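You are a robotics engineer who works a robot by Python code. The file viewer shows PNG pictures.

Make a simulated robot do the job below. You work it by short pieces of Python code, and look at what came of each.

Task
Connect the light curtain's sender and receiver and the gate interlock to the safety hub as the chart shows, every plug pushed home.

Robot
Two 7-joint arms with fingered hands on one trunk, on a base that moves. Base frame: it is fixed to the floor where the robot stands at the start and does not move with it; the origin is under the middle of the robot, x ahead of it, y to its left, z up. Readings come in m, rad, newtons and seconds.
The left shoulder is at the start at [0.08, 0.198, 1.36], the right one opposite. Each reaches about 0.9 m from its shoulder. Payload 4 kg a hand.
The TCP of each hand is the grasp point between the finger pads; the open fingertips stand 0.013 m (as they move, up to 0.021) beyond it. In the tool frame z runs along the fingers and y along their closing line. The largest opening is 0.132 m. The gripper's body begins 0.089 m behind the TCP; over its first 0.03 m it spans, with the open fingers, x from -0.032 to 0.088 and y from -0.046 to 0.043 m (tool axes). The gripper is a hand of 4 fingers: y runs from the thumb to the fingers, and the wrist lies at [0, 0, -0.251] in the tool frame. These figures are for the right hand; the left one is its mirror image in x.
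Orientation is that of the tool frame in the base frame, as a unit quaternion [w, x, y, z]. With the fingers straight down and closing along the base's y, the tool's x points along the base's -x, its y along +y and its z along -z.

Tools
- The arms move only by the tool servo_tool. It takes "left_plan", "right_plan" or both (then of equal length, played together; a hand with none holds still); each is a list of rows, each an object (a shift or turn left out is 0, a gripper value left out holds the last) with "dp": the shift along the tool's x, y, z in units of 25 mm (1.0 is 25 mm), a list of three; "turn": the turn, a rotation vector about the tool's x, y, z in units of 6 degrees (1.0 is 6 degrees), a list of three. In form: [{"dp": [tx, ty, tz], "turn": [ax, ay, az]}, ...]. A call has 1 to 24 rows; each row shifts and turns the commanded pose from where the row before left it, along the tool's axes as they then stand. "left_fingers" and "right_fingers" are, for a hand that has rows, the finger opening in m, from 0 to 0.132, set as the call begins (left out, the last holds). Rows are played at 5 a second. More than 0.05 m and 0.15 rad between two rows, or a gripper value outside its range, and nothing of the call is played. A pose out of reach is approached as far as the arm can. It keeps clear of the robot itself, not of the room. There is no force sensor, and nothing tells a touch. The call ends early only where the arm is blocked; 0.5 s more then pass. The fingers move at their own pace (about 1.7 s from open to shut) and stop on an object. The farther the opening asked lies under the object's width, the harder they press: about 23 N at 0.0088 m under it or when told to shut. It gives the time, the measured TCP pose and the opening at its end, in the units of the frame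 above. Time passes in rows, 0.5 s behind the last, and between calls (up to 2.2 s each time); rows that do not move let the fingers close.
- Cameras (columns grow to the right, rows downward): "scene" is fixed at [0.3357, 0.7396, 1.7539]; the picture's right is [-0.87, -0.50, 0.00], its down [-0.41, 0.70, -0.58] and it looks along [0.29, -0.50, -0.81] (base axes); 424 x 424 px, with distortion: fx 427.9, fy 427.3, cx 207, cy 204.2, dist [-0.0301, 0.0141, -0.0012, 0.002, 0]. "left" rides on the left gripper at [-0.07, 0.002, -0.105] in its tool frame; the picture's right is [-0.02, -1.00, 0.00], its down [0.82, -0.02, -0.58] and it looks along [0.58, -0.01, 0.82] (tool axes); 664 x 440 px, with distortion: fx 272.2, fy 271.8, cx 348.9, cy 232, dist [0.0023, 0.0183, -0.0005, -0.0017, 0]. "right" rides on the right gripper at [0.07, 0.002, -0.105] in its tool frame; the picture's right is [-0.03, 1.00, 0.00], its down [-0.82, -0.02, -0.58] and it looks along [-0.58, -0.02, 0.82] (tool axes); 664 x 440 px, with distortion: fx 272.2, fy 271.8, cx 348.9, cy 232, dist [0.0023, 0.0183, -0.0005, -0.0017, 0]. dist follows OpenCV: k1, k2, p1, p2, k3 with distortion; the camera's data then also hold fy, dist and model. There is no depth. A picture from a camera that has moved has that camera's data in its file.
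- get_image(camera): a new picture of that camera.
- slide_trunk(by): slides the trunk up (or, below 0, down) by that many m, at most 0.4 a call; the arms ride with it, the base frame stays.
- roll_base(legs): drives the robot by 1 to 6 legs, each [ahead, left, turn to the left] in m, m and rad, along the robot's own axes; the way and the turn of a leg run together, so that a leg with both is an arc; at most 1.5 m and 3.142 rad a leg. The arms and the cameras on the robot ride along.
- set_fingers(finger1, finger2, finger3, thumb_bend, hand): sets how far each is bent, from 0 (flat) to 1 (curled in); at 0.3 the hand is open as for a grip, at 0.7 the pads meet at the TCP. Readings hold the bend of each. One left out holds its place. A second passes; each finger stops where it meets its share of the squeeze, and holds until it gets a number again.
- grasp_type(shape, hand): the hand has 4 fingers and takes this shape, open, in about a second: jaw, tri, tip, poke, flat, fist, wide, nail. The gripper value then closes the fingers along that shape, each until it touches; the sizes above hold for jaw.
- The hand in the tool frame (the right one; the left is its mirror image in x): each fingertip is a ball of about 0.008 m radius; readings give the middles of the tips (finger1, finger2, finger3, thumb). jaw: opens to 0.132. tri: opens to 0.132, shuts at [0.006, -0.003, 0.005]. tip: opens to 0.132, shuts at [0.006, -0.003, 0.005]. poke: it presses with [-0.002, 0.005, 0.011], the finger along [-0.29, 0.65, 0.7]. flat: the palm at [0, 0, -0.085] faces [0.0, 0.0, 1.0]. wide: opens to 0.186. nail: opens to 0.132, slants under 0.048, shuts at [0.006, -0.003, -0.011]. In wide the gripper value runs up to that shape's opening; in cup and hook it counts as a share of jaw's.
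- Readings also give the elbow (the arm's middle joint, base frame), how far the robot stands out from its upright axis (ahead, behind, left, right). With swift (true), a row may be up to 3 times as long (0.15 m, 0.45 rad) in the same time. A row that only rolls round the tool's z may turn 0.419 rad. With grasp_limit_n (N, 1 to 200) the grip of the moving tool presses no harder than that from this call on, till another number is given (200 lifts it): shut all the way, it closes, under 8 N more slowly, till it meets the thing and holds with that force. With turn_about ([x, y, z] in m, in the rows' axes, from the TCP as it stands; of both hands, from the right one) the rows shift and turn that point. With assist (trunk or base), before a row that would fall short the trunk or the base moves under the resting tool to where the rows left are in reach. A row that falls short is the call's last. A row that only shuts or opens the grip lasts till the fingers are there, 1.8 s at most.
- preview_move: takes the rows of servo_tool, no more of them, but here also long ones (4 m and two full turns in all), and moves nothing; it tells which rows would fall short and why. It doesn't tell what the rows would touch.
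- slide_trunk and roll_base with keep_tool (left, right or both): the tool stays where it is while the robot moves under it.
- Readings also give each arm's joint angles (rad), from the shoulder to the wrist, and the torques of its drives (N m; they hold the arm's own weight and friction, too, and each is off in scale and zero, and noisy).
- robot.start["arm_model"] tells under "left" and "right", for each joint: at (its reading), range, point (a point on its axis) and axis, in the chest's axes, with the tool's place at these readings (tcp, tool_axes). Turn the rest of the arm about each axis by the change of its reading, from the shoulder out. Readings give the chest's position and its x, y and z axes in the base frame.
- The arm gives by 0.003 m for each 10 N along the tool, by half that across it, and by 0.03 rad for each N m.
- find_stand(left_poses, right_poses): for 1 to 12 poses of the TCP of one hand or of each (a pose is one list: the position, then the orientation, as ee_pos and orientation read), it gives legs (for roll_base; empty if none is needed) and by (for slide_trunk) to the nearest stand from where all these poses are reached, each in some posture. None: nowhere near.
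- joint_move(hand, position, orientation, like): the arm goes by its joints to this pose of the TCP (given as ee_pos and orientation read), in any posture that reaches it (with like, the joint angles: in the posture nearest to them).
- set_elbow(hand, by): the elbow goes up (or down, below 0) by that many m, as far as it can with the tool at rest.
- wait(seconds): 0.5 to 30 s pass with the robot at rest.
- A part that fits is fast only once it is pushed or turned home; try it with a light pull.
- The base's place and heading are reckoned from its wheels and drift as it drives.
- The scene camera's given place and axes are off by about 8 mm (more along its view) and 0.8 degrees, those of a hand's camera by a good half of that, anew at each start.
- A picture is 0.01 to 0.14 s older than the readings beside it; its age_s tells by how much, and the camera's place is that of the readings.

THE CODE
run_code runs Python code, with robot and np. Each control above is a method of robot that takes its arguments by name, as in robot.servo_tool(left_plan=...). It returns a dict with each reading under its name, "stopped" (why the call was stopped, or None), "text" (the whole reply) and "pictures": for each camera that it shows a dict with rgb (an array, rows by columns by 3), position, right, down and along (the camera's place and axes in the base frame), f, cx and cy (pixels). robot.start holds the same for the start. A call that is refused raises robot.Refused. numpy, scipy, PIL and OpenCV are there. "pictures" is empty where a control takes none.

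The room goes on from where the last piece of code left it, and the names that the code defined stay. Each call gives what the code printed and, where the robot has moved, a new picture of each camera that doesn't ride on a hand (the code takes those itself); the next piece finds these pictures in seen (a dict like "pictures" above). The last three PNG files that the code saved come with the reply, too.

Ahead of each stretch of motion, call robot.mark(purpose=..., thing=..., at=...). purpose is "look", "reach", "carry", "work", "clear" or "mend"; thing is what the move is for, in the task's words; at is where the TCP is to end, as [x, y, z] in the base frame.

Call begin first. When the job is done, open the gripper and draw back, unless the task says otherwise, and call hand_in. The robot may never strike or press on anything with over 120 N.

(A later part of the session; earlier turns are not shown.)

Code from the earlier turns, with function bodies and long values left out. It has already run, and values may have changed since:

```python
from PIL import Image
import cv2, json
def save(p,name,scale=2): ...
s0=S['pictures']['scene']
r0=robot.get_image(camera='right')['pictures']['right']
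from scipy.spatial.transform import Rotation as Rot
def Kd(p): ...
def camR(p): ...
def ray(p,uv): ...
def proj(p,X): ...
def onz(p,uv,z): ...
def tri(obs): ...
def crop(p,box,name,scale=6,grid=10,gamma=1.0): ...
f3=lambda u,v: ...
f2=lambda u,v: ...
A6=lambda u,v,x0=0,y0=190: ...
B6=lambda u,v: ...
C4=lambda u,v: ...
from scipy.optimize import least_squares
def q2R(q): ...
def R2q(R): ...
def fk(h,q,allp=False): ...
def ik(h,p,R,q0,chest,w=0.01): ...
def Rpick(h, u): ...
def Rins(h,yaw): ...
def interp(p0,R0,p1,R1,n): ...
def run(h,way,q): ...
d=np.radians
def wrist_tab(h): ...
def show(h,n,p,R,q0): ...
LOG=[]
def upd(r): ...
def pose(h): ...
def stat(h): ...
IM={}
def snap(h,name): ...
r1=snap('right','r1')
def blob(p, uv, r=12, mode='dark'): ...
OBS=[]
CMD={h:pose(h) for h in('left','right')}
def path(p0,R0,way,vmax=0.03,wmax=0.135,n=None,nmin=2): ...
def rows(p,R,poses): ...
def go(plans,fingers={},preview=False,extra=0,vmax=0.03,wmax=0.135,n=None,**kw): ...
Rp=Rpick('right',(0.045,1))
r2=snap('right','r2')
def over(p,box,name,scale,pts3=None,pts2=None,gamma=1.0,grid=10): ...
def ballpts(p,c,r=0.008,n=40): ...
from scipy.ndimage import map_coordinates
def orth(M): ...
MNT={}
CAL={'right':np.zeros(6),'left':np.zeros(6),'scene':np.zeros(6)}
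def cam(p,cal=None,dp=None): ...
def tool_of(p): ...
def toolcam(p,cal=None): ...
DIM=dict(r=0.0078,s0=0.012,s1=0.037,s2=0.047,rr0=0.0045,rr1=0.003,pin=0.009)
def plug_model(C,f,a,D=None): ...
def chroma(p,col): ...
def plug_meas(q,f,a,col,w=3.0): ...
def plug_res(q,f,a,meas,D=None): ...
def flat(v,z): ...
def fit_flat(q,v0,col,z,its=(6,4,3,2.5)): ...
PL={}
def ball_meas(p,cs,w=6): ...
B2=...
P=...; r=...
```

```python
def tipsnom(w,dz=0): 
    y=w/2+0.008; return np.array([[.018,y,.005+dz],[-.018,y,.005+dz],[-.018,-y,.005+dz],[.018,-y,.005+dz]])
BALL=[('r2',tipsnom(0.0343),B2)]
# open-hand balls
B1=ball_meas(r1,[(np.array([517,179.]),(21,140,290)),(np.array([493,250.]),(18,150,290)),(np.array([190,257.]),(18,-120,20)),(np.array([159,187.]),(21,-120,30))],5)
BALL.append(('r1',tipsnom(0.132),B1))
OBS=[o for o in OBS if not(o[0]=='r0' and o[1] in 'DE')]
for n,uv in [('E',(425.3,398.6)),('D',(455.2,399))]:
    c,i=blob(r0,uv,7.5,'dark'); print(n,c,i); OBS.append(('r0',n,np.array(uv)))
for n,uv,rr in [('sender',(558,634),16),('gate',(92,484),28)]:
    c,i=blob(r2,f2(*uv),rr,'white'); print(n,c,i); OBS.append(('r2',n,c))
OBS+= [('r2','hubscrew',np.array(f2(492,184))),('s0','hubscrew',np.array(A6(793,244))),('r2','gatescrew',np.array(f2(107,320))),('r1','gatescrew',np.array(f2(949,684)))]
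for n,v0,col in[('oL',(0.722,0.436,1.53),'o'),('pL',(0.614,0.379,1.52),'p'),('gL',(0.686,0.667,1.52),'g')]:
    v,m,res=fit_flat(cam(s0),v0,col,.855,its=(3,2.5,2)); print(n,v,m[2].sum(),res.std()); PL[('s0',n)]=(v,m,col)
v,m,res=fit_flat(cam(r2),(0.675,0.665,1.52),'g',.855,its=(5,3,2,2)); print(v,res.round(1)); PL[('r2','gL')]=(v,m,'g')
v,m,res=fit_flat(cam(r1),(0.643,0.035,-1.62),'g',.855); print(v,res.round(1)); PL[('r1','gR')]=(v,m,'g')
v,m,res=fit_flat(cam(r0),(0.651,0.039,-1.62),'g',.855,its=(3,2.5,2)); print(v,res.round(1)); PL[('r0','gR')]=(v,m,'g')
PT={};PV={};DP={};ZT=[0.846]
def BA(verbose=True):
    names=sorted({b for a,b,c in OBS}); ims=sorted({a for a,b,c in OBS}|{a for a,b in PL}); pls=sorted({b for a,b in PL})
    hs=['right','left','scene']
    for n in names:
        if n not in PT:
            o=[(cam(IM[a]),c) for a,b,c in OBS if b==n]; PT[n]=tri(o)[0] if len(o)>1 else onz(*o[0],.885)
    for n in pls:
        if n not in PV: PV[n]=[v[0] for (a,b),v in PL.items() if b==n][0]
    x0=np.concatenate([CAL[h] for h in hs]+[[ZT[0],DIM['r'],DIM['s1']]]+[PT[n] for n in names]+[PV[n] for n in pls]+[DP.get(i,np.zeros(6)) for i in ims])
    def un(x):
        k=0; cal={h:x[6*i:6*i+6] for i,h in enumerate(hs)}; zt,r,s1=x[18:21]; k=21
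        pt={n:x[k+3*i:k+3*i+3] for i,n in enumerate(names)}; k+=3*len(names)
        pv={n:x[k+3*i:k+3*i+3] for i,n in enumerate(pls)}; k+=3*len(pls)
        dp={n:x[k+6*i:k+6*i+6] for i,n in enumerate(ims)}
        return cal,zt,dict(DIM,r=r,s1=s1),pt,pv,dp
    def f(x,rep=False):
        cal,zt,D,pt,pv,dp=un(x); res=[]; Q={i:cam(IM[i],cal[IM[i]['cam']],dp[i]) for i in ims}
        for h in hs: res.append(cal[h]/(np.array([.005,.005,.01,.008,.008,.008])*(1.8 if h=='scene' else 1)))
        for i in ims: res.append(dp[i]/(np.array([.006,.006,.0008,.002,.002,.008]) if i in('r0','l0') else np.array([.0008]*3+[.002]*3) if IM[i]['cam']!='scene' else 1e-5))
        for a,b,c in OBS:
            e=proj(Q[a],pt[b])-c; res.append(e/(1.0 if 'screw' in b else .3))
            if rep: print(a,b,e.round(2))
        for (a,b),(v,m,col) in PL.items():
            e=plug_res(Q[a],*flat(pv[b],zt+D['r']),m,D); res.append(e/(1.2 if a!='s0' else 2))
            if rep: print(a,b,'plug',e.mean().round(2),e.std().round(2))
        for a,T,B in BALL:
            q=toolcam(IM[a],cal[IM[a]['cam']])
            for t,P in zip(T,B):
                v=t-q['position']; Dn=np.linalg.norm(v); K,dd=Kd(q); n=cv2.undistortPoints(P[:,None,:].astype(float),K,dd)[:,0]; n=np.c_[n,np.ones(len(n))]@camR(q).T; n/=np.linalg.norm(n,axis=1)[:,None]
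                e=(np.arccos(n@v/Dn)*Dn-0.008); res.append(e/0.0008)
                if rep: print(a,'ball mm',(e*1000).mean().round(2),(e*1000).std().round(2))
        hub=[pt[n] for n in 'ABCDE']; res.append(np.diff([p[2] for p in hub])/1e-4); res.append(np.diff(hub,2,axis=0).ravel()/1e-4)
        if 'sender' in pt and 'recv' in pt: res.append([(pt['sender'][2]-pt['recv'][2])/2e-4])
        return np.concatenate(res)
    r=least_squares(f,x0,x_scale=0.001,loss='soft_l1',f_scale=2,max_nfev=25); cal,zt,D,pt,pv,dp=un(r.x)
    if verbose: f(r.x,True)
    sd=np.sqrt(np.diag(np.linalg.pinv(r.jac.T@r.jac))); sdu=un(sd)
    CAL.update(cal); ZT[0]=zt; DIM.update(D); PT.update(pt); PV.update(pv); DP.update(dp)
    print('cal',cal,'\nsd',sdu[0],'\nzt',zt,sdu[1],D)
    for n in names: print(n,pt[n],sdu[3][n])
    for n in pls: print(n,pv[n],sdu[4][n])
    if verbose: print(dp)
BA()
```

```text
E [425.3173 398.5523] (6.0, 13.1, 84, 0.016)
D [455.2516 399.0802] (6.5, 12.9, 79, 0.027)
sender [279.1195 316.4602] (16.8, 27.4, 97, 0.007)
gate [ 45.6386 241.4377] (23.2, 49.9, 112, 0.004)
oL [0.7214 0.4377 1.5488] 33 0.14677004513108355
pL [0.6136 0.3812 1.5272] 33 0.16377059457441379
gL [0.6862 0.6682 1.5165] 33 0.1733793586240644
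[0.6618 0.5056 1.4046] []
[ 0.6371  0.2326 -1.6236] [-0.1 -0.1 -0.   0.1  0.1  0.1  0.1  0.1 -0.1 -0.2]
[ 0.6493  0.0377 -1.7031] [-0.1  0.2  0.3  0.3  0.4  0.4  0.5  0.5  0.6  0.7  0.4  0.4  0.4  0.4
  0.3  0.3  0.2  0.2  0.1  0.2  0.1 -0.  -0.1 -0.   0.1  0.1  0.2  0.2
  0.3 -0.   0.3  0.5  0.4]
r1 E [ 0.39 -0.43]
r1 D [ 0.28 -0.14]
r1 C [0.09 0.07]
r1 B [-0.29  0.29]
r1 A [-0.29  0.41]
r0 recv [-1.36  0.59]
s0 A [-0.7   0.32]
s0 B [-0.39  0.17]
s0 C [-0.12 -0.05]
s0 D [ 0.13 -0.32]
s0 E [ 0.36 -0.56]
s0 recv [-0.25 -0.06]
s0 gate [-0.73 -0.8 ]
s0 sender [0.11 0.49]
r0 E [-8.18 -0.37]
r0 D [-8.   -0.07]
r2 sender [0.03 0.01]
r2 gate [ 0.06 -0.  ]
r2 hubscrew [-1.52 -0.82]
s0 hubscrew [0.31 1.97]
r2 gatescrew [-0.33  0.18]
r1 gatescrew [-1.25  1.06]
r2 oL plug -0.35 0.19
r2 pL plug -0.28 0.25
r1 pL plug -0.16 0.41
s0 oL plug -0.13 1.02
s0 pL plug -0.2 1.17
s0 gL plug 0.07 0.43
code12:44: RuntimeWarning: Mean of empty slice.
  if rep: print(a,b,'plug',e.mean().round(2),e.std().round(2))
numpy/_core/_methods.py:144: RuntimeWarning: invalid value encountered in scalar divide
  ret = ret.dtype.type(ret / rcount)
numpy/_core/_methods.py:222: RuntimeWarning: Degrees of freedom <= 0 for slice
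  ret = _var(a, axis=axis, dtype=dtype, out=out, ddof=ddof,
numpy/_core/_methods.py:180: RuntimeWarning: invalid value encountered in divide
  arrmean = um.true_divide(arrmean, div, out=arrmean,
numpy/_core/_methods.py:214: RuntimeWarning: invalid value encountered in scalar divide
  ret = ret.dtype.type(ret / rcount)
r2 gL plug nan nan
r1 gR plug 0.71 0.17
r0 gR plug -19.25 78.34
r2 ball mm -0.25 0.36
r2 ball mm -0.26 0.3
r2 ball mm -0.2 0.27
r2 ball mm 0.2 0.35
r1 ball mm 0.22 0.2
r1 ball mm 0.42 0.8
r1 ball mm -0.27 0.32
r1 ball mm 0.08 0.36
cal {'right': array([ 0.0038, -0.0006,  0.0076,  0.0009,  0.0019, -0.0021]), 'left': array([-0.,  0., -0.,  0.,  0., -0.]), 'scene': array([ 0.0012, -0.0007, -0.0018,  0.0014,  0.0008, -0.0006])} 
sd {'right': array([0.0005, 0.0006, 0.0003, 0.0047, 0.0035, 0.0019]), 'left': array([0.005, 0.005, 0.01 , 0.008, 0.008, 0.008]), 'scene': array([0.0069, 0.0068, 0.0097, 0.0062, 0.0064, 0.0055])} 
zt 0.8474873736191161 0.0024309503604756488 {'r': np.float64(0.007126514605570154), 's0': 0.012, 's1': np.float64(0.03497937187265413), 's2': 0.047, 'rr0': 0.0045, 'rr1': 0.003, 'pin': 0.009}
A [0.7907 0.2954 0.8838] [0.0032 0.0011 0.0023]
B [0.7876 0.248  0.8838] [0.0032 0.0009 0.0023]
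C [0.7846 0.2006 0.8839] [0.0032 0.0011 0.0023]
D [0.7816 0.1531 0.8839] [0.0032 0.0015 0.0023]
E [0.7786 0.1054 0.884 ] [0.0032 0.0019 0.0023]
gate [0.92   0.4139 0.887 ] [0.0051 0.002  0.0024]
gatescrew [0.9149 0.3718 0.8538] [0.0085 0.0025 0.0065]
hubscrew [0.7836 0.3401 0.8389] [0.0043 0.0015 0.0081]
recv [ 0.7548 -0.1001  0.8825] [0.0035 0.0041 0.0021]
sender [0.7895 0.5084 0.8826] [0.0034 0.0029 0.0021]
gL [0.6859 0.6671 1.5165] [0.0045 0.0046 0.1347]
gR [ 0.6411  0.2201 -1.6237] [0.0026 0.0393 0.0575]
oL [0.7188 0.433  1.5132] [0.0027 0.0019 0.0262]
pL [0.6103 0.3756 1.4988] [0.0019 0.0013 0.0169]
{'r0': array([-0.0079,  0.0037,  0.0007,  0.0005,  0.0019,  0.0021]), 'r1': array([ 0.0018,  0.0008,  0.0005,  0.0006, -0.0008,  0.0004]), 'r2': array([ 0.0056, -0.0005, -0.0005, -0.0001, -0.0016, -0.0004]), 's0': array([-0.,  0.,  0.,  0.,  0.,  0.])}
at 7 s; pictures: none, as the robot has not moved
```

```python
for k in[('r1','gR'),('r2','gL'),('r0','gR')]: PL.pop(k,None)
PV.pop('gR',None); DP.clear()
import inspect
def BA(verbose=True):
    names=sorted({b for a,b,c in OBS}); ims=sorted({a for a,b,c in OBS}|{a for a,b in PL}); pls=sorted({b for a,b in PL})
    hs=['right','left','scene']
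    for n in names:
        if n not in PT:
            o=[(cam(IM[a]),c) for a,b,c in OBS if b==n]; PT[n]=tri(o)[0] if len(o)>1 else onz(*o[0],.885)
    for n in pls:
        if n not in PV: PV[n]=[v[0] for (a,b),v in PL.items() if b==n][0]
    x0=np.concatenate([CAL[h] for h in hs]+[[ZT[0],DIM['r'],DIM['s1']]]+[PT[n] for n in names]+[PV[n] for n in pls]+[DP.get(i,np.zeros(6)) for i in ims])
    def un(x):
        k=0; cal={h:x[6*i:6*i+6] for i,h in enumerate(hs)}; zt,r,s1=x[18:21]; k=21
        pt={n:x[k+3*i:k+3*i+3] for i,n in enumerate(names)}; k+=3*len(names)
        pv={n:x[k+3*i:k+3*i+3] for i,n in enumerate(pls)}; k+=3*len(pls)
        dp={n:x[k+6*i:k+6*i+6] for i,n in enumerate(ims)}
        return cal,zt,dict(DIM,r=r,s1=s1),pt,pv,dp
    rb=lambda e:np.sign(e)*np.sqrt(8*(np.sqrt(1+(e/2)**2)-1))
    def f(x,rep=False):
        cal,zt,D,pt,pv,dp=un(x); res=[]; Q={i:cam(IM[i],cal[IM[i]['cam']],dp[i]) for i in ims}
        for h in hs: res.append(cal[h]/(np.array([.005,.005,.01,.008,.008,.008])*(1.8 if h=='scene' else 1)))
        for i in ims: res.append(dp[i]/(np.array([.008,.008,.0008,.002,.002,.008]) if i in('r0','l0') else np.array([.0008]*3+[.002]*3) if IM[i]['cam']!='scene' else 1e-5))
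        for a,b,c in OBS:
            e=proj(Q[a],pt[b])-c; res.append(rb(e/(1.0 if 'screw' in b else .3)))
            if rep: print(a,b,e.round(2),end='; ')
        for (a,b),(v,m,col) in PL.items():
            e=plug_res(Q[a],*flat(pv[b],zt+D['r']),m,D); res.append(rb(e/(.8 if a!='s0' else 1.2)))
            if rep: print(a,b,'plug',e.mean().round(2),e.std().round(2),end='; ')
        for a,T,B in BALL:
            q=toolcam(IM[a],cal[IM[a]['cam']])
            for t,P in zip(T,B):
                v=t-q['position']; Dn=np.linalg.norm(v); K,dd=Kd(q); n=cv2.undistortPoints(P[:,None,:].astype(float),K,dd)[:,0]; n=np.c_[n,np.ones(len(n))]@camR(q).T; n/=np.linalg.norm(n,axis=1)[:,None]
                e=(np.arccos(n@v/Dn)*Dn-0.008); res.append(rb(e/0.0012))
                if rep: print(a,'ball mm',(e*1000).mean().round(2),(e*1000).std().round(2),end='; ')
        hub=[pt[n] for n in 'ABCDE']; res.append(np.diff([p[2] for p in hub])/1e-4); res.append(np.diff(hub,2,axis=0).ravel()/1e-4)
        res.append([(pt['sender'][2]-pt['recv'][2])/2e-4])
        return np.concatenate(res)
    r=least_squares(f,x0,method='lm',x_scale=0.001,max_nfev=4000); cal,zt,D,pt,pv,dp=un(r.x)
    if verbose: f(r.x,True)
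    sd=np.sqrt(np.diag(np.linalg.pinv(r.jac.T@r.jac))); sdu=un(sd)
    CAL.update(cal); ZT[0]=zt; DIM.update(D); PT.update(pt); PV.update(pv); DP.update(dp)
    print('\ncal',cal,'\nsd',sdu[0],'\nzt',zt,sdu[1],D['r'],D['s1'])
    for n in names: print(n,pt[n],sdu[3][n])
    for n in pls: print(n,pv[n],sdu[4][n])
    if verbose: print(dp)
BA()
```

```text
r1 E [-0.08 -0.04]; r1 D [0.06 0.04]; r1 C [0.08 0.04]; r1 B [-0.06  0.04]; r1 A [-0.02 -0.06]; r0 recv [ 0.01 -0.02]; s0 A [-0.01 -0.04]; s0 B [0.02 0.05]; s0 C [0.03 0.04]; s0 D [0.01 0.01]; s0 E [-0.05  0.02]; s0 recv [-0.   -0.03]; s0 gate [-0.04 -0.1 ]; s0 sender [0.03 0.01]; r0 E [-0.04 -0.02]; r0 D [0.03 0.03]; r2 sender [-0.01  0.01]; r2 gate [ 0.02 -0.  ]; r2 hubscrew [-0.02  0.01]; s0 hubscrew [0.08 0.03]; r2 gatescrew [0.05 0.02]; r1 gatescrew [-0.12  0.16]; r2 oL plug -0.03 0.19; r2 pL plug 0.03 0.2; r1 pL plug 0.0 0.27; s0 oL plug 0.03 0.16; s0 pL plug -0.01 0.18; s0 gL plug 0.03 0.13; r2 ball mm -0.07 0.28; r2 ball mm -0.18 0.29; r2 ball mm -0.18 0.21; r2 ball mm 0.02 0.33; r1 ball mm 0.18 0.21; r1 ball mm 0.33 0.83; r1 ball mm 0.02 0.33; r1 ball mm 0.14 0.23; 
cal {'right': array([ 0.0022,  0.0002,  0.0078,  0.0068,  0.013 , -0.0005]), 'left': array([ 0., -0.,  0.,  0., -0., -0.]), 'scene': array([ 0.0041, -0.0005,  0.0093,  0.0013,  0.0053, -0.0011])} 
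sd {'right': array([0.0005, 0.0006, 0.0004, 0.0043, 0.0035, 0.0024]), 'left': array([0.005, 0.005, 0.01 , 0.008, 0.008, 0.008]), 'scene': array([0.0058, 0.006 , 0.0061, 0.0055, 0.0055, 0.0045])} 
zt 0.8521747531233458 0.001477357213258002 0.007146611101108273 0.034847763648077984
A [0.7775 0.293  0.8914] [0.0015 0.0009 0.0016]
B [0.7747 0.2473 0.8914] [0.0015 0.0009 0.0016]
C [0.7719 0.2017 0.8914] [0.0015 0.0009 0.0016]
D [0.7691 0.156  0.8914] [0.0016 0.0011 0.0016]
E [0.7663 0.1104 0.8914] [0.0017 0.0013 0.0016]
gate [0.9041 0.4104 0.8917] [0.0024 0.0015 0.0017]
gatescrew [0.8994 0.3703 0.8598] [0.0061 0.0022 0.0052]
hubscrew [0.7703 0.3385 0.8574] [0.0021 0.0011 0.0052]
recv [ 0.7437 -0.0972  0.8867] [0.0026 0.0026 0.0015]
sender [0.7802 0.5017 0.8867] [0.0013 0.0019 0.0015]
gL [0.6776 0.6579 1.5034] [0.0024 0.0027 0.0793]
oL [0.7122 0.4301 1.5229] [0.001  0.0012 0.0169]
pL [0.6059 0.3741 1.5119] [0.0009 0.0009 0.0115]
{'r0': array([-0.0016, -0.0008, -0.    ,  0.0001,  0.0001, -0.0011]), 'r1': array([-0.0002,  0.0004,  0.0005,  0.0008, -0.    , -0.0001]), 'r2': array([ 0.0002, -0.0003, -0.0004, -0.0003, -0.0002,  0.0007]), 's0': array([-0., -0., -0., -0.,  0., -0.])}
at 7 s; pictures: none, as the robot has not moved
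```

```python
def plug_wire(C,f,a):
    X=plug_model(C,f,a)[0]; v=C-f; v-=a*(v@a); e1=v/np.linalg.norm(v); e2=np.cross(a,e1)
    t=np.linspace(0,2*np.pi,24); circ=lambda s,r:f+a*s+r*(np.outer(np.cos(t),e1)+np.outer(np.sin(t),e2))
    return np.vstack([X,circ(0,DIM['r']*.93),circ(DIM['s2'],.0028),ballpts({'position':C},f-a*(DIM['pin']-.0022),.0022,16)])
q=cam(r2,dp=DP['r2']); DIM['s0']=0.012; DIM['s2']=0.044; DIM['pin']=0.009
over(q,(490,35,580,160),'b.png',8,plug_wire(q['position'],*flat(PV['pL'],ZT[0]+DIM['r'])))
print(tool_of(r2)[0],pose('right')[0],CMD['right'][0])
def sync(h,p=None):
    a,R=pose(h)
    if p is not None:
        b,Rb=tool_of(p); a=(a+b)/2; R=orth(R+Rb)
    CMD[h]=(a,R)
sync('right',r2)
def grip_pose(h,v,hh=0.018,dz=0.0):
    u=np.array([np.cos(v[2]),np.sin(v[2]),0]); return np.array([v[0],v[1],ZT[0]+0.013+dz])-u*(hh+0.018),Rpick(h,u)
gp,gR_=grip_pose('right',PV['oL'],dz=0.022)
r=go({'right':[(gp,gR_)]},{'right':0.028},vmax=0.015)
r3=snap('right','r3'); save(r3,'r.png'); print(tool_of(r3)[0])
```

```text
[0.7187 0.3836 0.9341] [0.7192 0.3828 0.9329] [0.72  0.385 0.93 ]
right err mm [-0.3  0.4 -2.6] deg [ 0.16 -0.   -0.01]
right t 8.4 p [0.7102 0.3945 0.8846] z [ 0.0001  0.0028 -1.    ] x [-0.0481 -0.9988 -0.0028] w 0.0275 
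  q [-0.773, 0.592, 0.482, 0.503, 2.525, 1.913, 0.201] tau [-0.51, 19.02, 12.71, 5.88, 0.06, -0.07, 0.06] elbow [0.4908, 0.179, 1.1717] chest [0.2275, 0.1992, 1.3599] 
  tips [[0.0182, 0.0217, 0.0052], [-0.0179, 0.0229, 0.0044], [-0.0181, -0.0219, 0.0043], [0.0179, -0.0212, 0.0048]] [0.62, 0.62, 0.62, 0.61]
[0.7099 0.3942 0.8853]
at 8 s; pictures: scene, b.png, r.png
```

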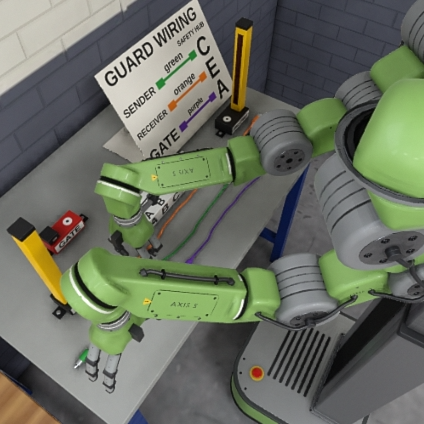

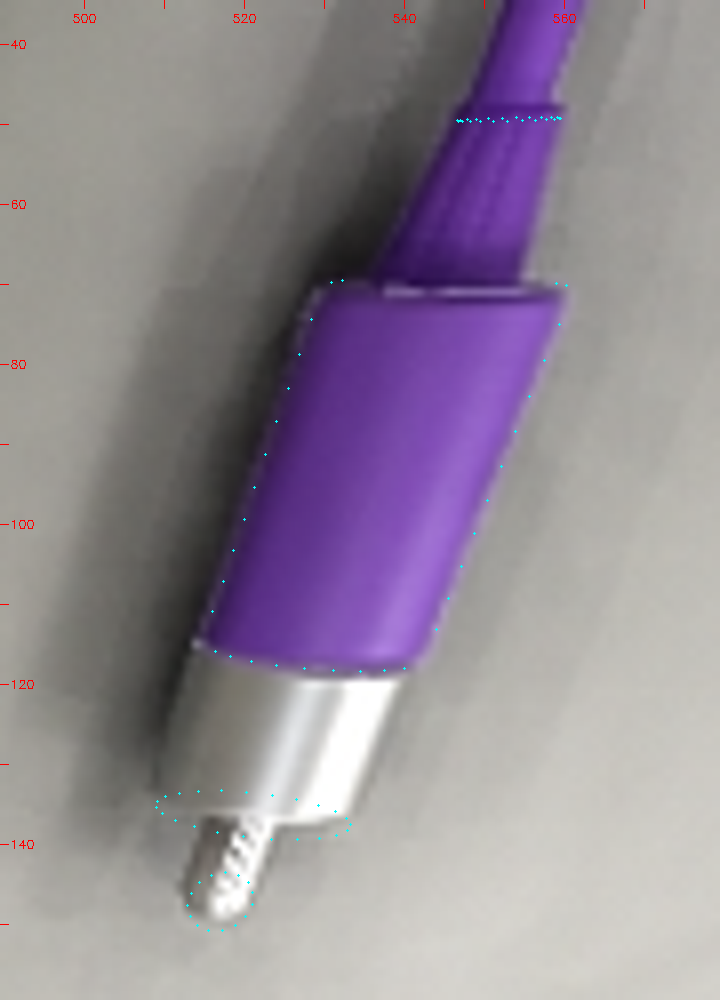

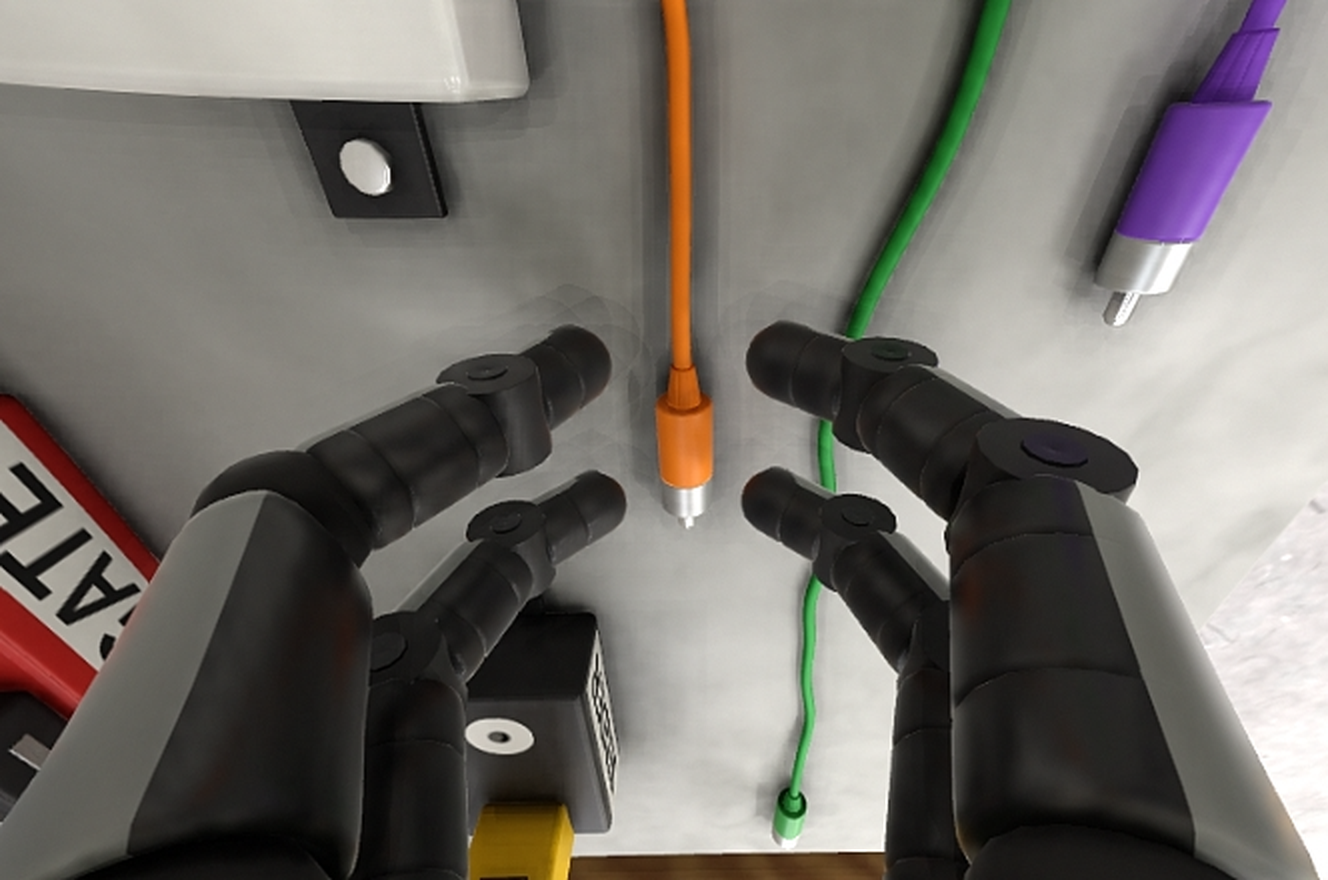

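```python
DIM.update(s0=0.011,s1=0.0338,s2=0.0436,pin=0.009)
for n in PV: PV[n]=PV[n]-0.001*np.array([np.cos(PV[n][2]),np.sin(PV[n][2]),0])
def addplug(im,n,col,v0=None,its=(4,3,2.5)):
    v,m,res=fit_flat(cam(IM[im]),PV[n] if v0 is None else v0,col,ZT[0]+DIM['r'],its); print(im,n,v,m[2].sum(),res.std().round(2)); PL[(im,n)]=(v,m,col); return v
def addsock(im,n,uv=None):
    q=cam(IM[im]); u=proj(q,PT[n]) if uv is None else uv; dep=(PT[n]-q['position'])@q['along']; rr=0.01*272/dep
    c,i=blob(q,u,rr*1.25,'dark' if len(n)==1 else 'white'); print(im,n,'pred',proj(q,PT[n]).round(1),'got',c.round(2),i); OBS.append((im,n,c)); return c
addplug('r3','oL','o'); addplug('r3','pL','p'); addsock('r3','sender'); OBS.append(('r3','hubscrew',np.array(f2(365,167))))
BA()
q=cam(r3,dp=DP['r3']); tp,tR=tool_of(r3); tp=tp+DP['r3'][:3]
f_,a_=flat(PV['oL'],ZT[0]+DIM['r']); print('tool',tp,'plug in tool',tR.T@(f_-tp),tR.T@a_)
```

```text
r3 oL [0.7111 0.4297 1.5261] 33 0.24
r3 pL [0.605  0.3738 1.5223] 33 0.32
r3 sender pred [246.7 368. ] got [249.23 367.66] (17.6, 34.5, 97, 0.005)
r1 E [-0.08 -0.02]; r1 D [0.06 0.04]; r1 C [0.08 0.04]; r1 B [-0.06  0.03]; r1 A [-0.01 -0.07]; r0 recv [ 0.   -0.02]; s0 A [-0.03 -0.06]; s0 B [0.01 0.04]; s0 C [0.03 0.04]; s0 D [0.02 0.02]; s0 E [-0.03  0.03]; s0 recv [-0.01 -0.02]; s0 gate [-0.03 -0.1 ]; s0 sender [0.03 0.07]; r0 E [-0.03 -0.02]; r0 D [0.02 0.03]; r2 sender [ 0.07 -0.05]; r2 gate [ 0.02 -0.  ]; r2 hubscrew [-0.17 -0.01]; s0 hubscrew [ 0.21 -0.21]; r2 gatescrew [0. 0.]; r1 gatescrew [-0.01  0.01]; r3 sender [-0.07  0.04]; r3 hubscrew [0.11 0.04]; r2 oL plug 0.0 0.12; r2 pL plug 0.05 0.27; r1 pL plug 0.06 0.29; s0 oL plug 0.02 0.19; s0 pL plug -0.01 0.2; s0 gL plug 0.03 0.16; r3 oL plug -0.01 0.15; r3 pL plug -0.06 0.16; r2 ball mm -0.06 0.3; r2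 ball mm -0.18 0.28; r2 ball mm -0.18 0.21; r2 ball mm 0.01 0.34; r1 ball mm 0.2 0.25; r1 ball mm 0.33 0.82; r1 ball mm 0.0 0.35; r1 ball mm 0.12 0.23; 
cal {'right': array([ 0.0021,  0.0001,  0.0078,  0.0062,  0.0132, -0.0011]), 'left': array([-0.,  0., -0.,  0.,  0., -0.]), 'scene': array([ 0.004 , -0.0001,  0.0083,  0.0016,  0.0054, -0.003 ])} 
sd {'right': array([0.0005, 0.0005, 0.0004, 0.0039, 0.0033, 0.0023]), 'left': array([0.005, 0.005, 0.01 , 0.008, 0.008, 0.008]), 'scene': array([0.0057, 0.0059, 0.0054, 0.0054, 0.0054, 0.0042])} 
zt 0.8520041854980849 0.0011631531580121573 0.007208384034392956 0.033642423583176845
A [0.7775 0.2934 0.8912] [0.0012 0.0008 0.0014]
B [0.7747 0.2477 0.8912] [0.0012 0.0008 0.0014]
C [0.772  0.202  0.8912] [0.0013 0.0008 0.0014]
D [0.7692 0.1562 0.8912] [0.0014 0.001  0.0014]
E [0.7665 0.1105 0.8912] [0.0015 0.0012 0.0014]
gate [0.9039 0.4111 0.8913] [0.002  0.0013 0.0014]
gatescrew [0.8987 0.3708 0.8599] [0.0058 0.002  0.0049]
hubscrew [0.7696 0.3388 0.8585] [0.0016 0.0008 0.0032]
recv [ 0.7444 -0.0977  0.8863] [0.0023 0.0023 0.0012]
sender [0.7798 0.5024 0.8863] [0.001  0.0016 0.0012]
gL [0.6767 0.6574 1.5039] [0.0023 0.0023 0.0797]
oL [0.7117 0.4294 1.5248] [0.0007 0.0009 0.0106]
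pL [0.6056 0.3733 1.5112] [0.0007 0.0007 0.0086]
{'r0': array([-0.0023, -0.001 , -0.0001,  0.0001,  0.0002, -0.0012]), 'r1': array([-0.0004,  0.0005,  0.0005,  0.0009,  0.0003,  0.0002]), 'r2': array([-0.0001,  0.    , -0.0007, -0.0002,  0.0002,  0.0011]), 'r3': array([ 0.0005, -0.0005,  0.0002,  0.0001, -0.0007, -0.0005]), 's0': array([-0., -0., -0., -0.,  0., -0.])}
tool [0.7104 0.3937 0.8855] plug in tool [-0.0357  0.0002  0.0264] [ 1.      0.0004 -0.0014]
at 8 s; pictures: none, as the robot has not moved
```

```python
def rel(h,dw=(0,0,0),dt=(0,0,0),rw=(0,0,0)):
    p,R=CMD[h]; return (p+np.array(dw)+R@np.array(dt),Rot.from_rotvec(rw).as_matrix()@R)
r=go({'right':[rel('right',dw=(0,0,-0.021))]},vmax=0.008)
r4=snap('right','r4'); print(tool_of(r4)[0])
q=toolcam(r4)
def fit_tool(p,col,f0,a0,its=(5,3,2.5),mask=None,prior=None):
    q=toolcam(p); f0=np.array(f0,float); a0=np.array(a0,float); a0/=np.linalg.norm(a0)
    un=lambda x:(x[:3],(a0+[0,x[3],x[4]])/np.linalg.norm(a0+[0,x[3],x[4]]))
    x=np.r_[f0,0,0]
    for w in its:
        m=plug_meas(q,*un(x),col,w)
        if mask is not None: m=(m[0],m[1],m[2]&mask(*un(x)))
        def fn(x):
            e=plug_res(q,*un(x),m)/.25; e=np.sign(e)*np.sqrt(2*(np.sqrt(1+e**2)-1)); e=np.r_[e,(x[:3]-f0)/.01,x[3:]/.2]
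            return e if prior is None else np.r_[e,prior(*un(x))]
        r=least_squares(fn,x,x_scale=[.001]*3+[.03]*2); x=r.x
    sd=np.sqrt(np.diag(np.linalg.inv(r.jac.T@r.jac)))
    return *un(x),m,plug_res(q,*un(x),m),sd
f_,a_,m,res,sd=fit_tool(r4,'o',(-.0357,0,.0056),(1,0,0)); print(f_,a_,res.round(1),sd)
over(q,(270,150,420,300),'a.png',6,plug_wire(q['position'],f_,a_))
```

```text
right err mm [-2.5  0.8 -2.2] deg [ 0.16 -0.   -0.01]
right t 9.8 p [0.708  0.3949 0.864 ] z [ 0.0001  0.0028 -1.    ] x [-0.0481 -0.9988 -0.0028] w 0.0275 
  q [-0.777, 0.611, 0.419, 0.496, 2.56, 1.845, 0.236] tau [0.3, 18.99, 12.36, 5.89, 0.08, -0.12, 0.03] elbow [0.4907, 0.181, 1.165] chest [0.2274, 0.1992, 1.3599] 
  tips [[0.0182, 0.0217, 0.0052], [-0.0179, 0.0229, 0.0044], [-0.0181, -0.0219, 0.0043], [0.0179, -0.0212, 0.0048]] [0.62, 0.62, 0.62, 0.61]
[0.7083 0.3931 0.8641]
[-0.0356 -0.0019  0.0065] [ 0.9997 -0.0002 -0.0233] [ 0.1  0.1  0.1  0.  -0.1 -0.  -0.   0.  -0.1 -0.3 -0.2 -0.1 -0.1 -0.
  0.1  0.1  0.  -0.   0.1 -0.  -0.6 -0.1 -0.1  0.1  0.1 -0.   0.2  0.3
 -0.   0.1  0.   0.1 -0.2] [0.0003 0.0001 0.0003 0.004  0.0152]
at 10 s; pictures: scene, a.png
```

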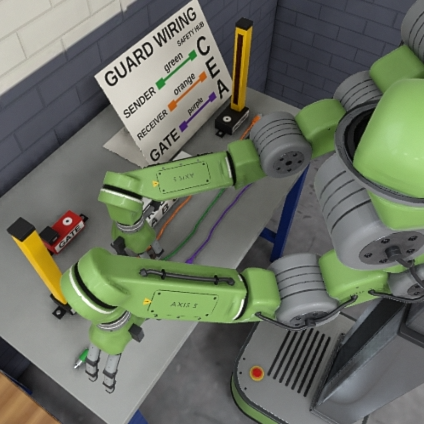

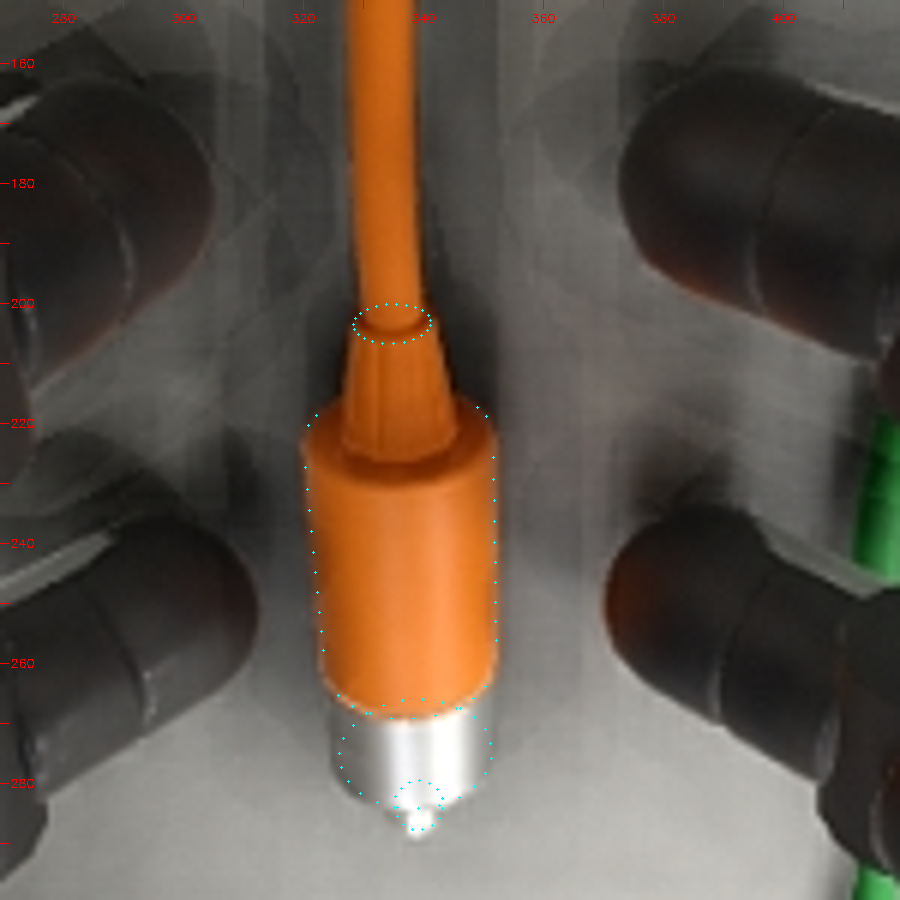

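```python
r=go({'right':[rel('right',dt=(0,-0.0015,0.0007))]},{'right':0.0},n=1,extra=3)
r5=snap('right','r5'); print(tool_of(r5)[0])
q=toolcam(r5)
f_,a_,m,res,sd=fit_tool(r5,'o',(-.0357,0,.006),(1,0,0)); print(f_,a_,res.round(1),sd)
over(q,(270,150,420,300),'a.png',6,plug_wire(q['position'],f_,a_))
```

```text
right err mm [-2.   0.4  0.3] deg [ 0.16 -0.   -0.01]
right t 11.1 p [0.71   0.3945 0.8658] z [ 0.0001  0.0028 -1.    ] x [-0.0481 -0.9988 -0.0028] w 0.001 
  q [-0.773, 0.627, 0.407, 0.489, 2.564, 1.836, 0.237] tau [-0.42, 16.78, 10.68, 4.7, -0.02, -0.01, -0.01] elbow [0.4888, 0.1828, 1.1699] chest [0.227, 0.1991, 1.36] 
  tips [[0.0177, 0.0093, 0.0059], [-0.0185, 0.0152, 0.0062], [-0.0178, -0.0143, 0.0056], [0.0186, -0.0077, 0.0055]] [0.69, 0.66, 0.66, 0.7]
[0.7106 0.3951 0.8649]
[-0.0356  0.0001  0.0066] [0.9998 0.0114 0.0136] [ 0.1  0.8  0.7  0.5  0.   0.2 -0.1 -0.3 -0.3 -0.4  0.1  0.5  0.5  0.2
 -0.1  0.  -0.1 -0.1 -0.  -0.1 -0.4 -0.1 -0.1 -0.  -0.  -0.   0.2  0.1
  0.   0.  -0.1 -0.   0. ] [0.0003 0.0001 0.0003 0.0042 0.0179]
at 11 s; pictures: scene, a.png
```

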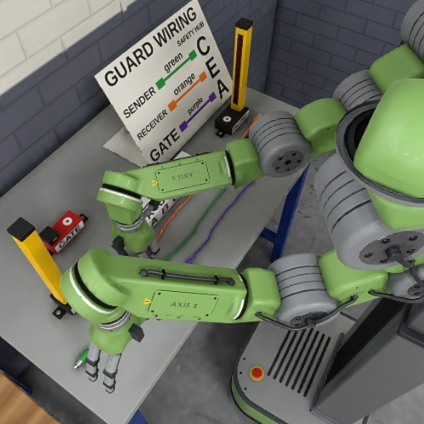

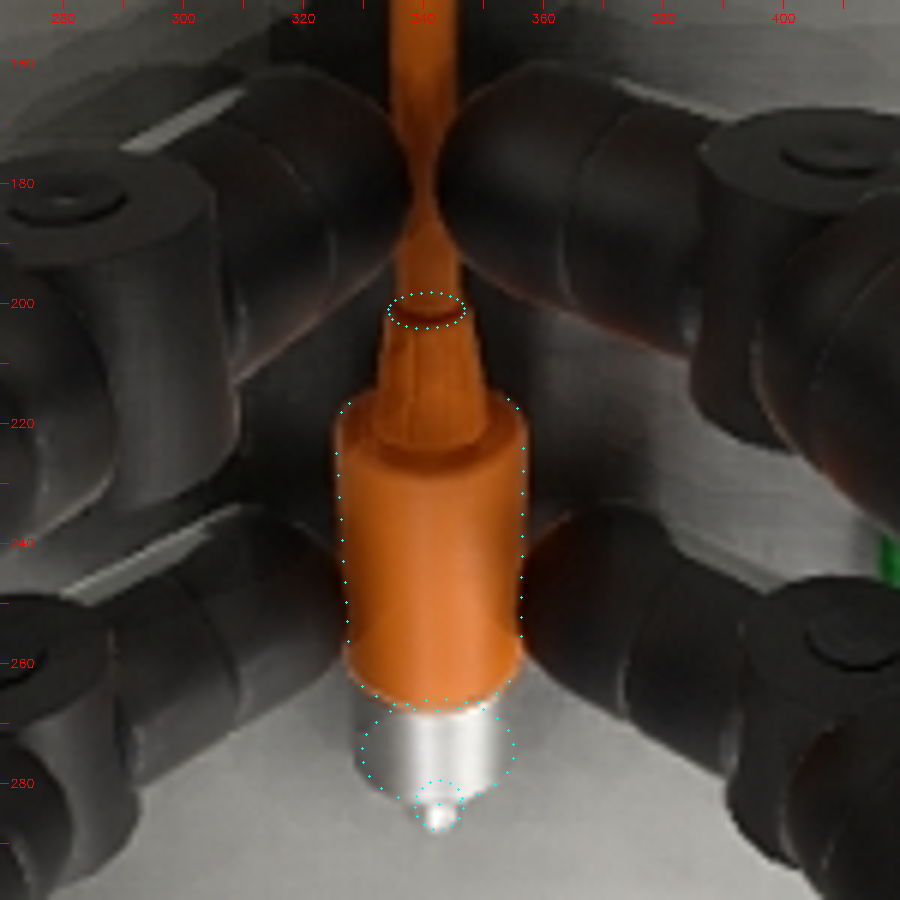

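```python
q=toolcam(r3)
def onx(q,uv,x):
    o,v=ray(q,uv); return o+v*(x-o[0])/v[0]
for n,uv in[('knuckle disc',(1055,448)),('disc outer',(1138,470)),('distal disc',(888,350)),('prox outer',(1290,750))]: print(n,[onx(q,f2(*uv),x) for x in(0.028,0.032)])
p,R=CMD['right']
Rt=Rot.from_rotvec([d(22),0,0]).as_matrix()@R
way=[(p+[-0.002,0.01,0.03],R),(np.array([0.688,0.535,0.90]),Rt)]
go({'right':way},preview=True,vmax=0.022)
```

```text
knuckle disc [array([ 0.028 ,  0.0478, -0.0432]), array([ 0.032 ,  0.0431, -0.0491])]
disc outer [array([ 0.028 ,  0.0545, -0.0481]), array([ 0.032 ,  0.0491, -0.0535])]
distal disc [array([ 0.028 ,  0.0364, -0.0125]), array([ 0.032 ,  0.033 , -0.0217])]
prox outer [array([ 0.028 ,  0.0427, -0.0795]), array([ 0.032 ,  0.0386, -0.0816])]
9 rows right hand would fall short: row 8, 9 (row 8: joint 5 at its end (1 is at the shoulder); short by 0.011 m and 0.035 rad; another posture of the arm reaches the last pose; with assist the robot looks for a place from which the rows are in reach)
right fingertips at the last pose, as now bent (base frame): [[0.68, 0.52, 0.887], [0.675, 0.554, 0.901], [0.698, 0.552, 0.901], [0.69, 0.52, 0.887]]
at 12 s; pictures: scene
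```

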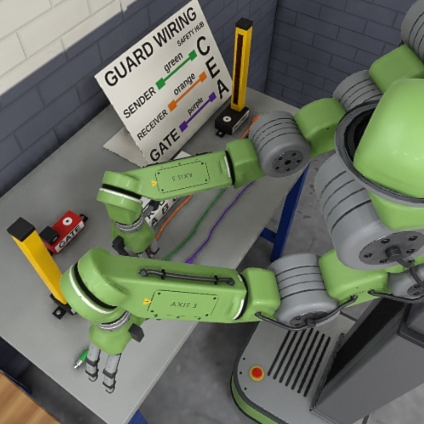

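```python
p,R=CMD['right']
for tx,ty in[(18,10),(15,15),(12,18),(20,20)]:
    Rt=Rot.from_rotvec([d(tx),-d(ty),0]).as_matrix()@R
    way=[(p+[-0.002,0.01,0.03],R),(np.array([0.692,0.53,0.90]),Rt)]
    print(tx,ty,np.array([0.692,0.53,0.90])-0.251*Rt[:,2]); go({'right':way},preview=True,vmax=0.022)
```

```text
18 10 [0.6491 0.4528 1.135 ]
9 rows every row is in reach
right fingertips at the last pose, as now bent (base frame): [[0.686, 0.514, 0.887], [0.679, 0.549, 0.897], [0.702, 0.547, 0.902], [0.696, 0.514, 0.889]]
15 15 [0.6278 0.4658 1.134 ]
9 rows every row is in reach
right fingertips at the last pose, as now bent (base frame): [[0.686, 0.514, 0.888], [0.68, 0.549, 0.896], [0.702, 0.547, 0.902], [0.696, 0.513, 0.89]]
12 18 [0.615  0.4787 1.1333]
9 rows every row is in reach
right fingertips at the last pose, as now bent (base frame): [[0.687, 0.513, 0.888], [0.681, 0.549, 0.894], [0.702, 0.547, 0.902], [0.696, 0.513, 0.891]]
20 20 [0.6079 0.4459 1.121 ]
9 rows every row is in reach
right fingertips at the last pose, as now bent (base frame): [[0.688, 0.515, 0.886], [0.68, 0.549, 0.896], [0.702, 0.547, 0.905], [0.697, 0.514, 0.889]]
at 12 s; pictures: scene
```

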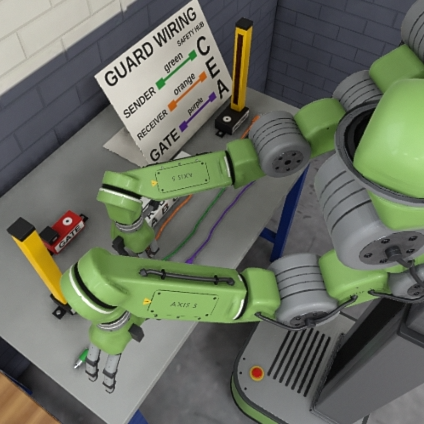

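```python
Rt=Rot.from_rotvec([d(17),-d(12),0]).as_matrix()@R
way=[(p+[-0.002,0.01,0.03],R),(np.array([0.692,0.53,0.90]),Rt)]
robot.mark(purpose='carry',thing="the orange lead, drawn clear of the receiver's post",at=[0.692,0.53,0.90])
r=go({'right':way},vmax=0.02)
r6=snap('right','r6'); save(r6,'r.png')
q=toolcam(r6)
f_,a_,m,res,sd=fit_tool(r6,'o',(-.0357,0,.006),(1,0,0)); print(f_,a_,res.round(1),sd)
s=snap('scene','s1'); save(s,'scene.png',3)
```

```text
right err mm [-2.1  0.9 -1.8] deg [-0.12 -0.08  0.17]
right t 14.2 p [0.6899 0.5309 0.8982] z [ 0.2054  0.289  -0.9351] x [-0.0129 -0.9545 -0.2978] w 0.0002 
  q [-0.946, 0.637, 0.326, 0.646, 2.719, 1.475, 0.56] tau [-0.28, 18.3, 13.0, 6.56, 0.11, -0.26, 0.0] elbow [0.4573, 0.2121, 1.1561] chest [0.2272, 0.1996, 1.3599] 
  tips [[0.0179, 0.0042, 0.004], [-0.0185, 0.0122, 0.0048], [-0.0177, -0.0114, 0.0052], [0.018, -0.0048, 0.0048]] [0.71, 0.68, 0.68, 0.7]
[-0.0614 -0.0003  0.0442] [ 0.8534  0.0099 -0.5211] [ 0.2  0.2  0.7  0.3  0.2 -0.4 -0.9 -1.4 -0.   0.2  0.3  0.3  0.3  0.1
 -0.  -0.2 -0.5 -0.8 -0.7 -0.2  0.4  0.5  0.2  0.1 -0.1 -1. ] [0.0011 0.0002 0.0022 0.0083 0.1012]
at 14 s; pictures: scene, r.png, scene.png
```

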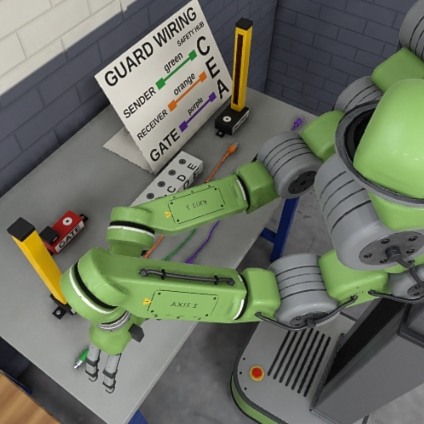

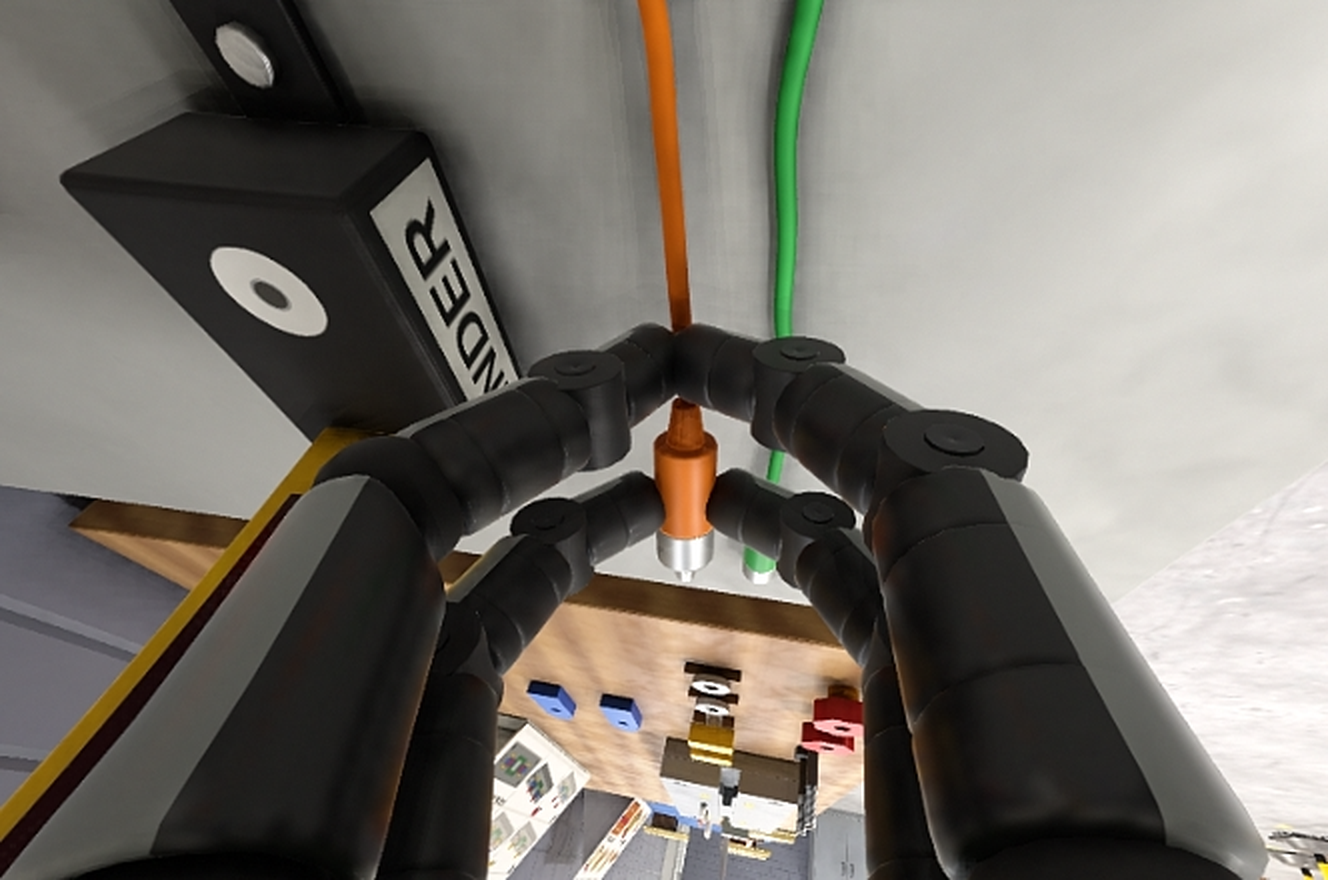

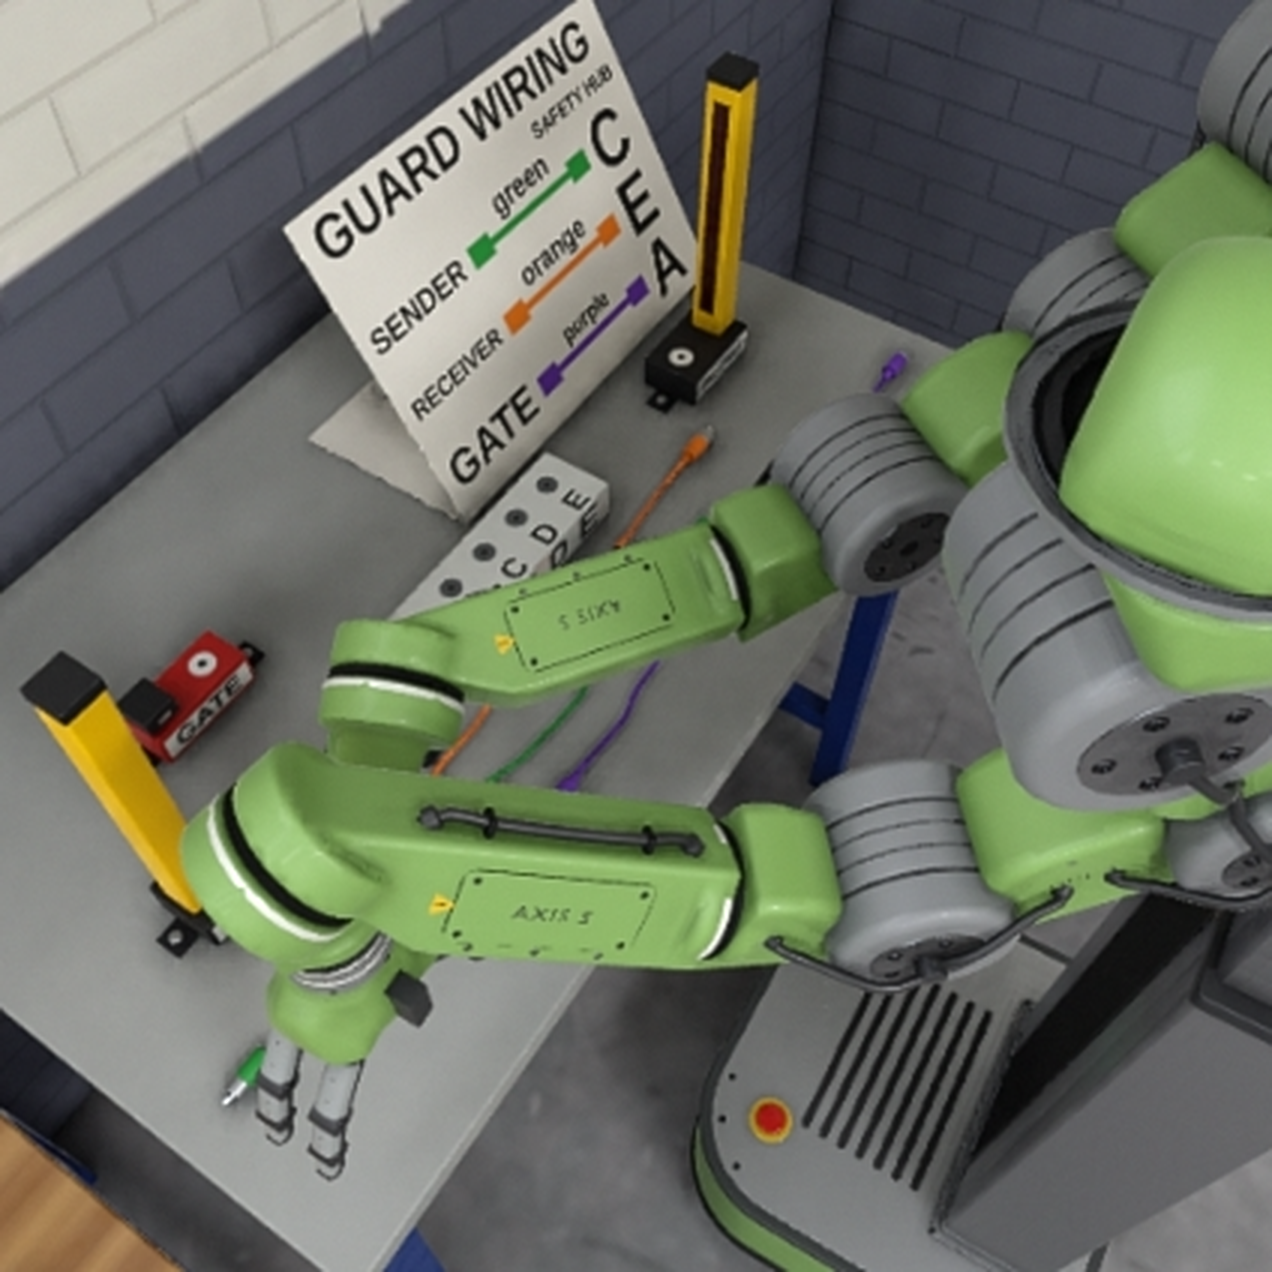

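```python
def notfinger(sp=0.018,wd=0.0065):
    def mk(f,a):
        s=np.r_[np.tile(np.linspace(DIM['s0']+.002,DIM['s1']-.002,10),2),np.full(9,DIM['s0']),np.full(4,DIM['s1'])]
        X=f+np.outer(s,a); m=np.abs(X[:,0]-np.sign(f[0])*0.018)>wd; m[20:]=True; m[20]=m[28]=False; return m
    return mk
for th in(10,20,30):
    a0=np.array([np.cos(d(th)),0,np.sin(d(th))]); f0=np.array([-.018,0,.005])-0.018*a0
    f_,a_,m,res,sd=fit_tool(r6,'o',f0,a0,mask=notfinger()); print(th,f_,a_,res.std(),len(res),sd)
over(q,(290,170,400,310),'a.png',8,plug_wire(q['position'],f_,a_),m[0][m[2]])
print(onz(cam(s),f3(694,447),.859))
```

```text
10 [-0.0361  0.0018  0.0054] [ 0.9971 -0.0323  0.0693] 0.4008967577360107 19 [0.0004 0.0002 0.0004 0.0076 0.0307]
20 [-0.0362  0.0018  0.0054] [ 0.9966 -0.0325  0.0753] 0.4082312330158913 19 [0.0004 0.0002 0.0004 0.0074 0.0301]
30 [-0.0361  0.0018  0.0052] [ 0.9964 -0.0336  0.0772] 0.4298008742514682 19 [0.0004 0.0002 0.0005 0.0069 0.0282]
[ 0.688  -0.0227  0.859 ]
at 14 s; pictures: a.png
```

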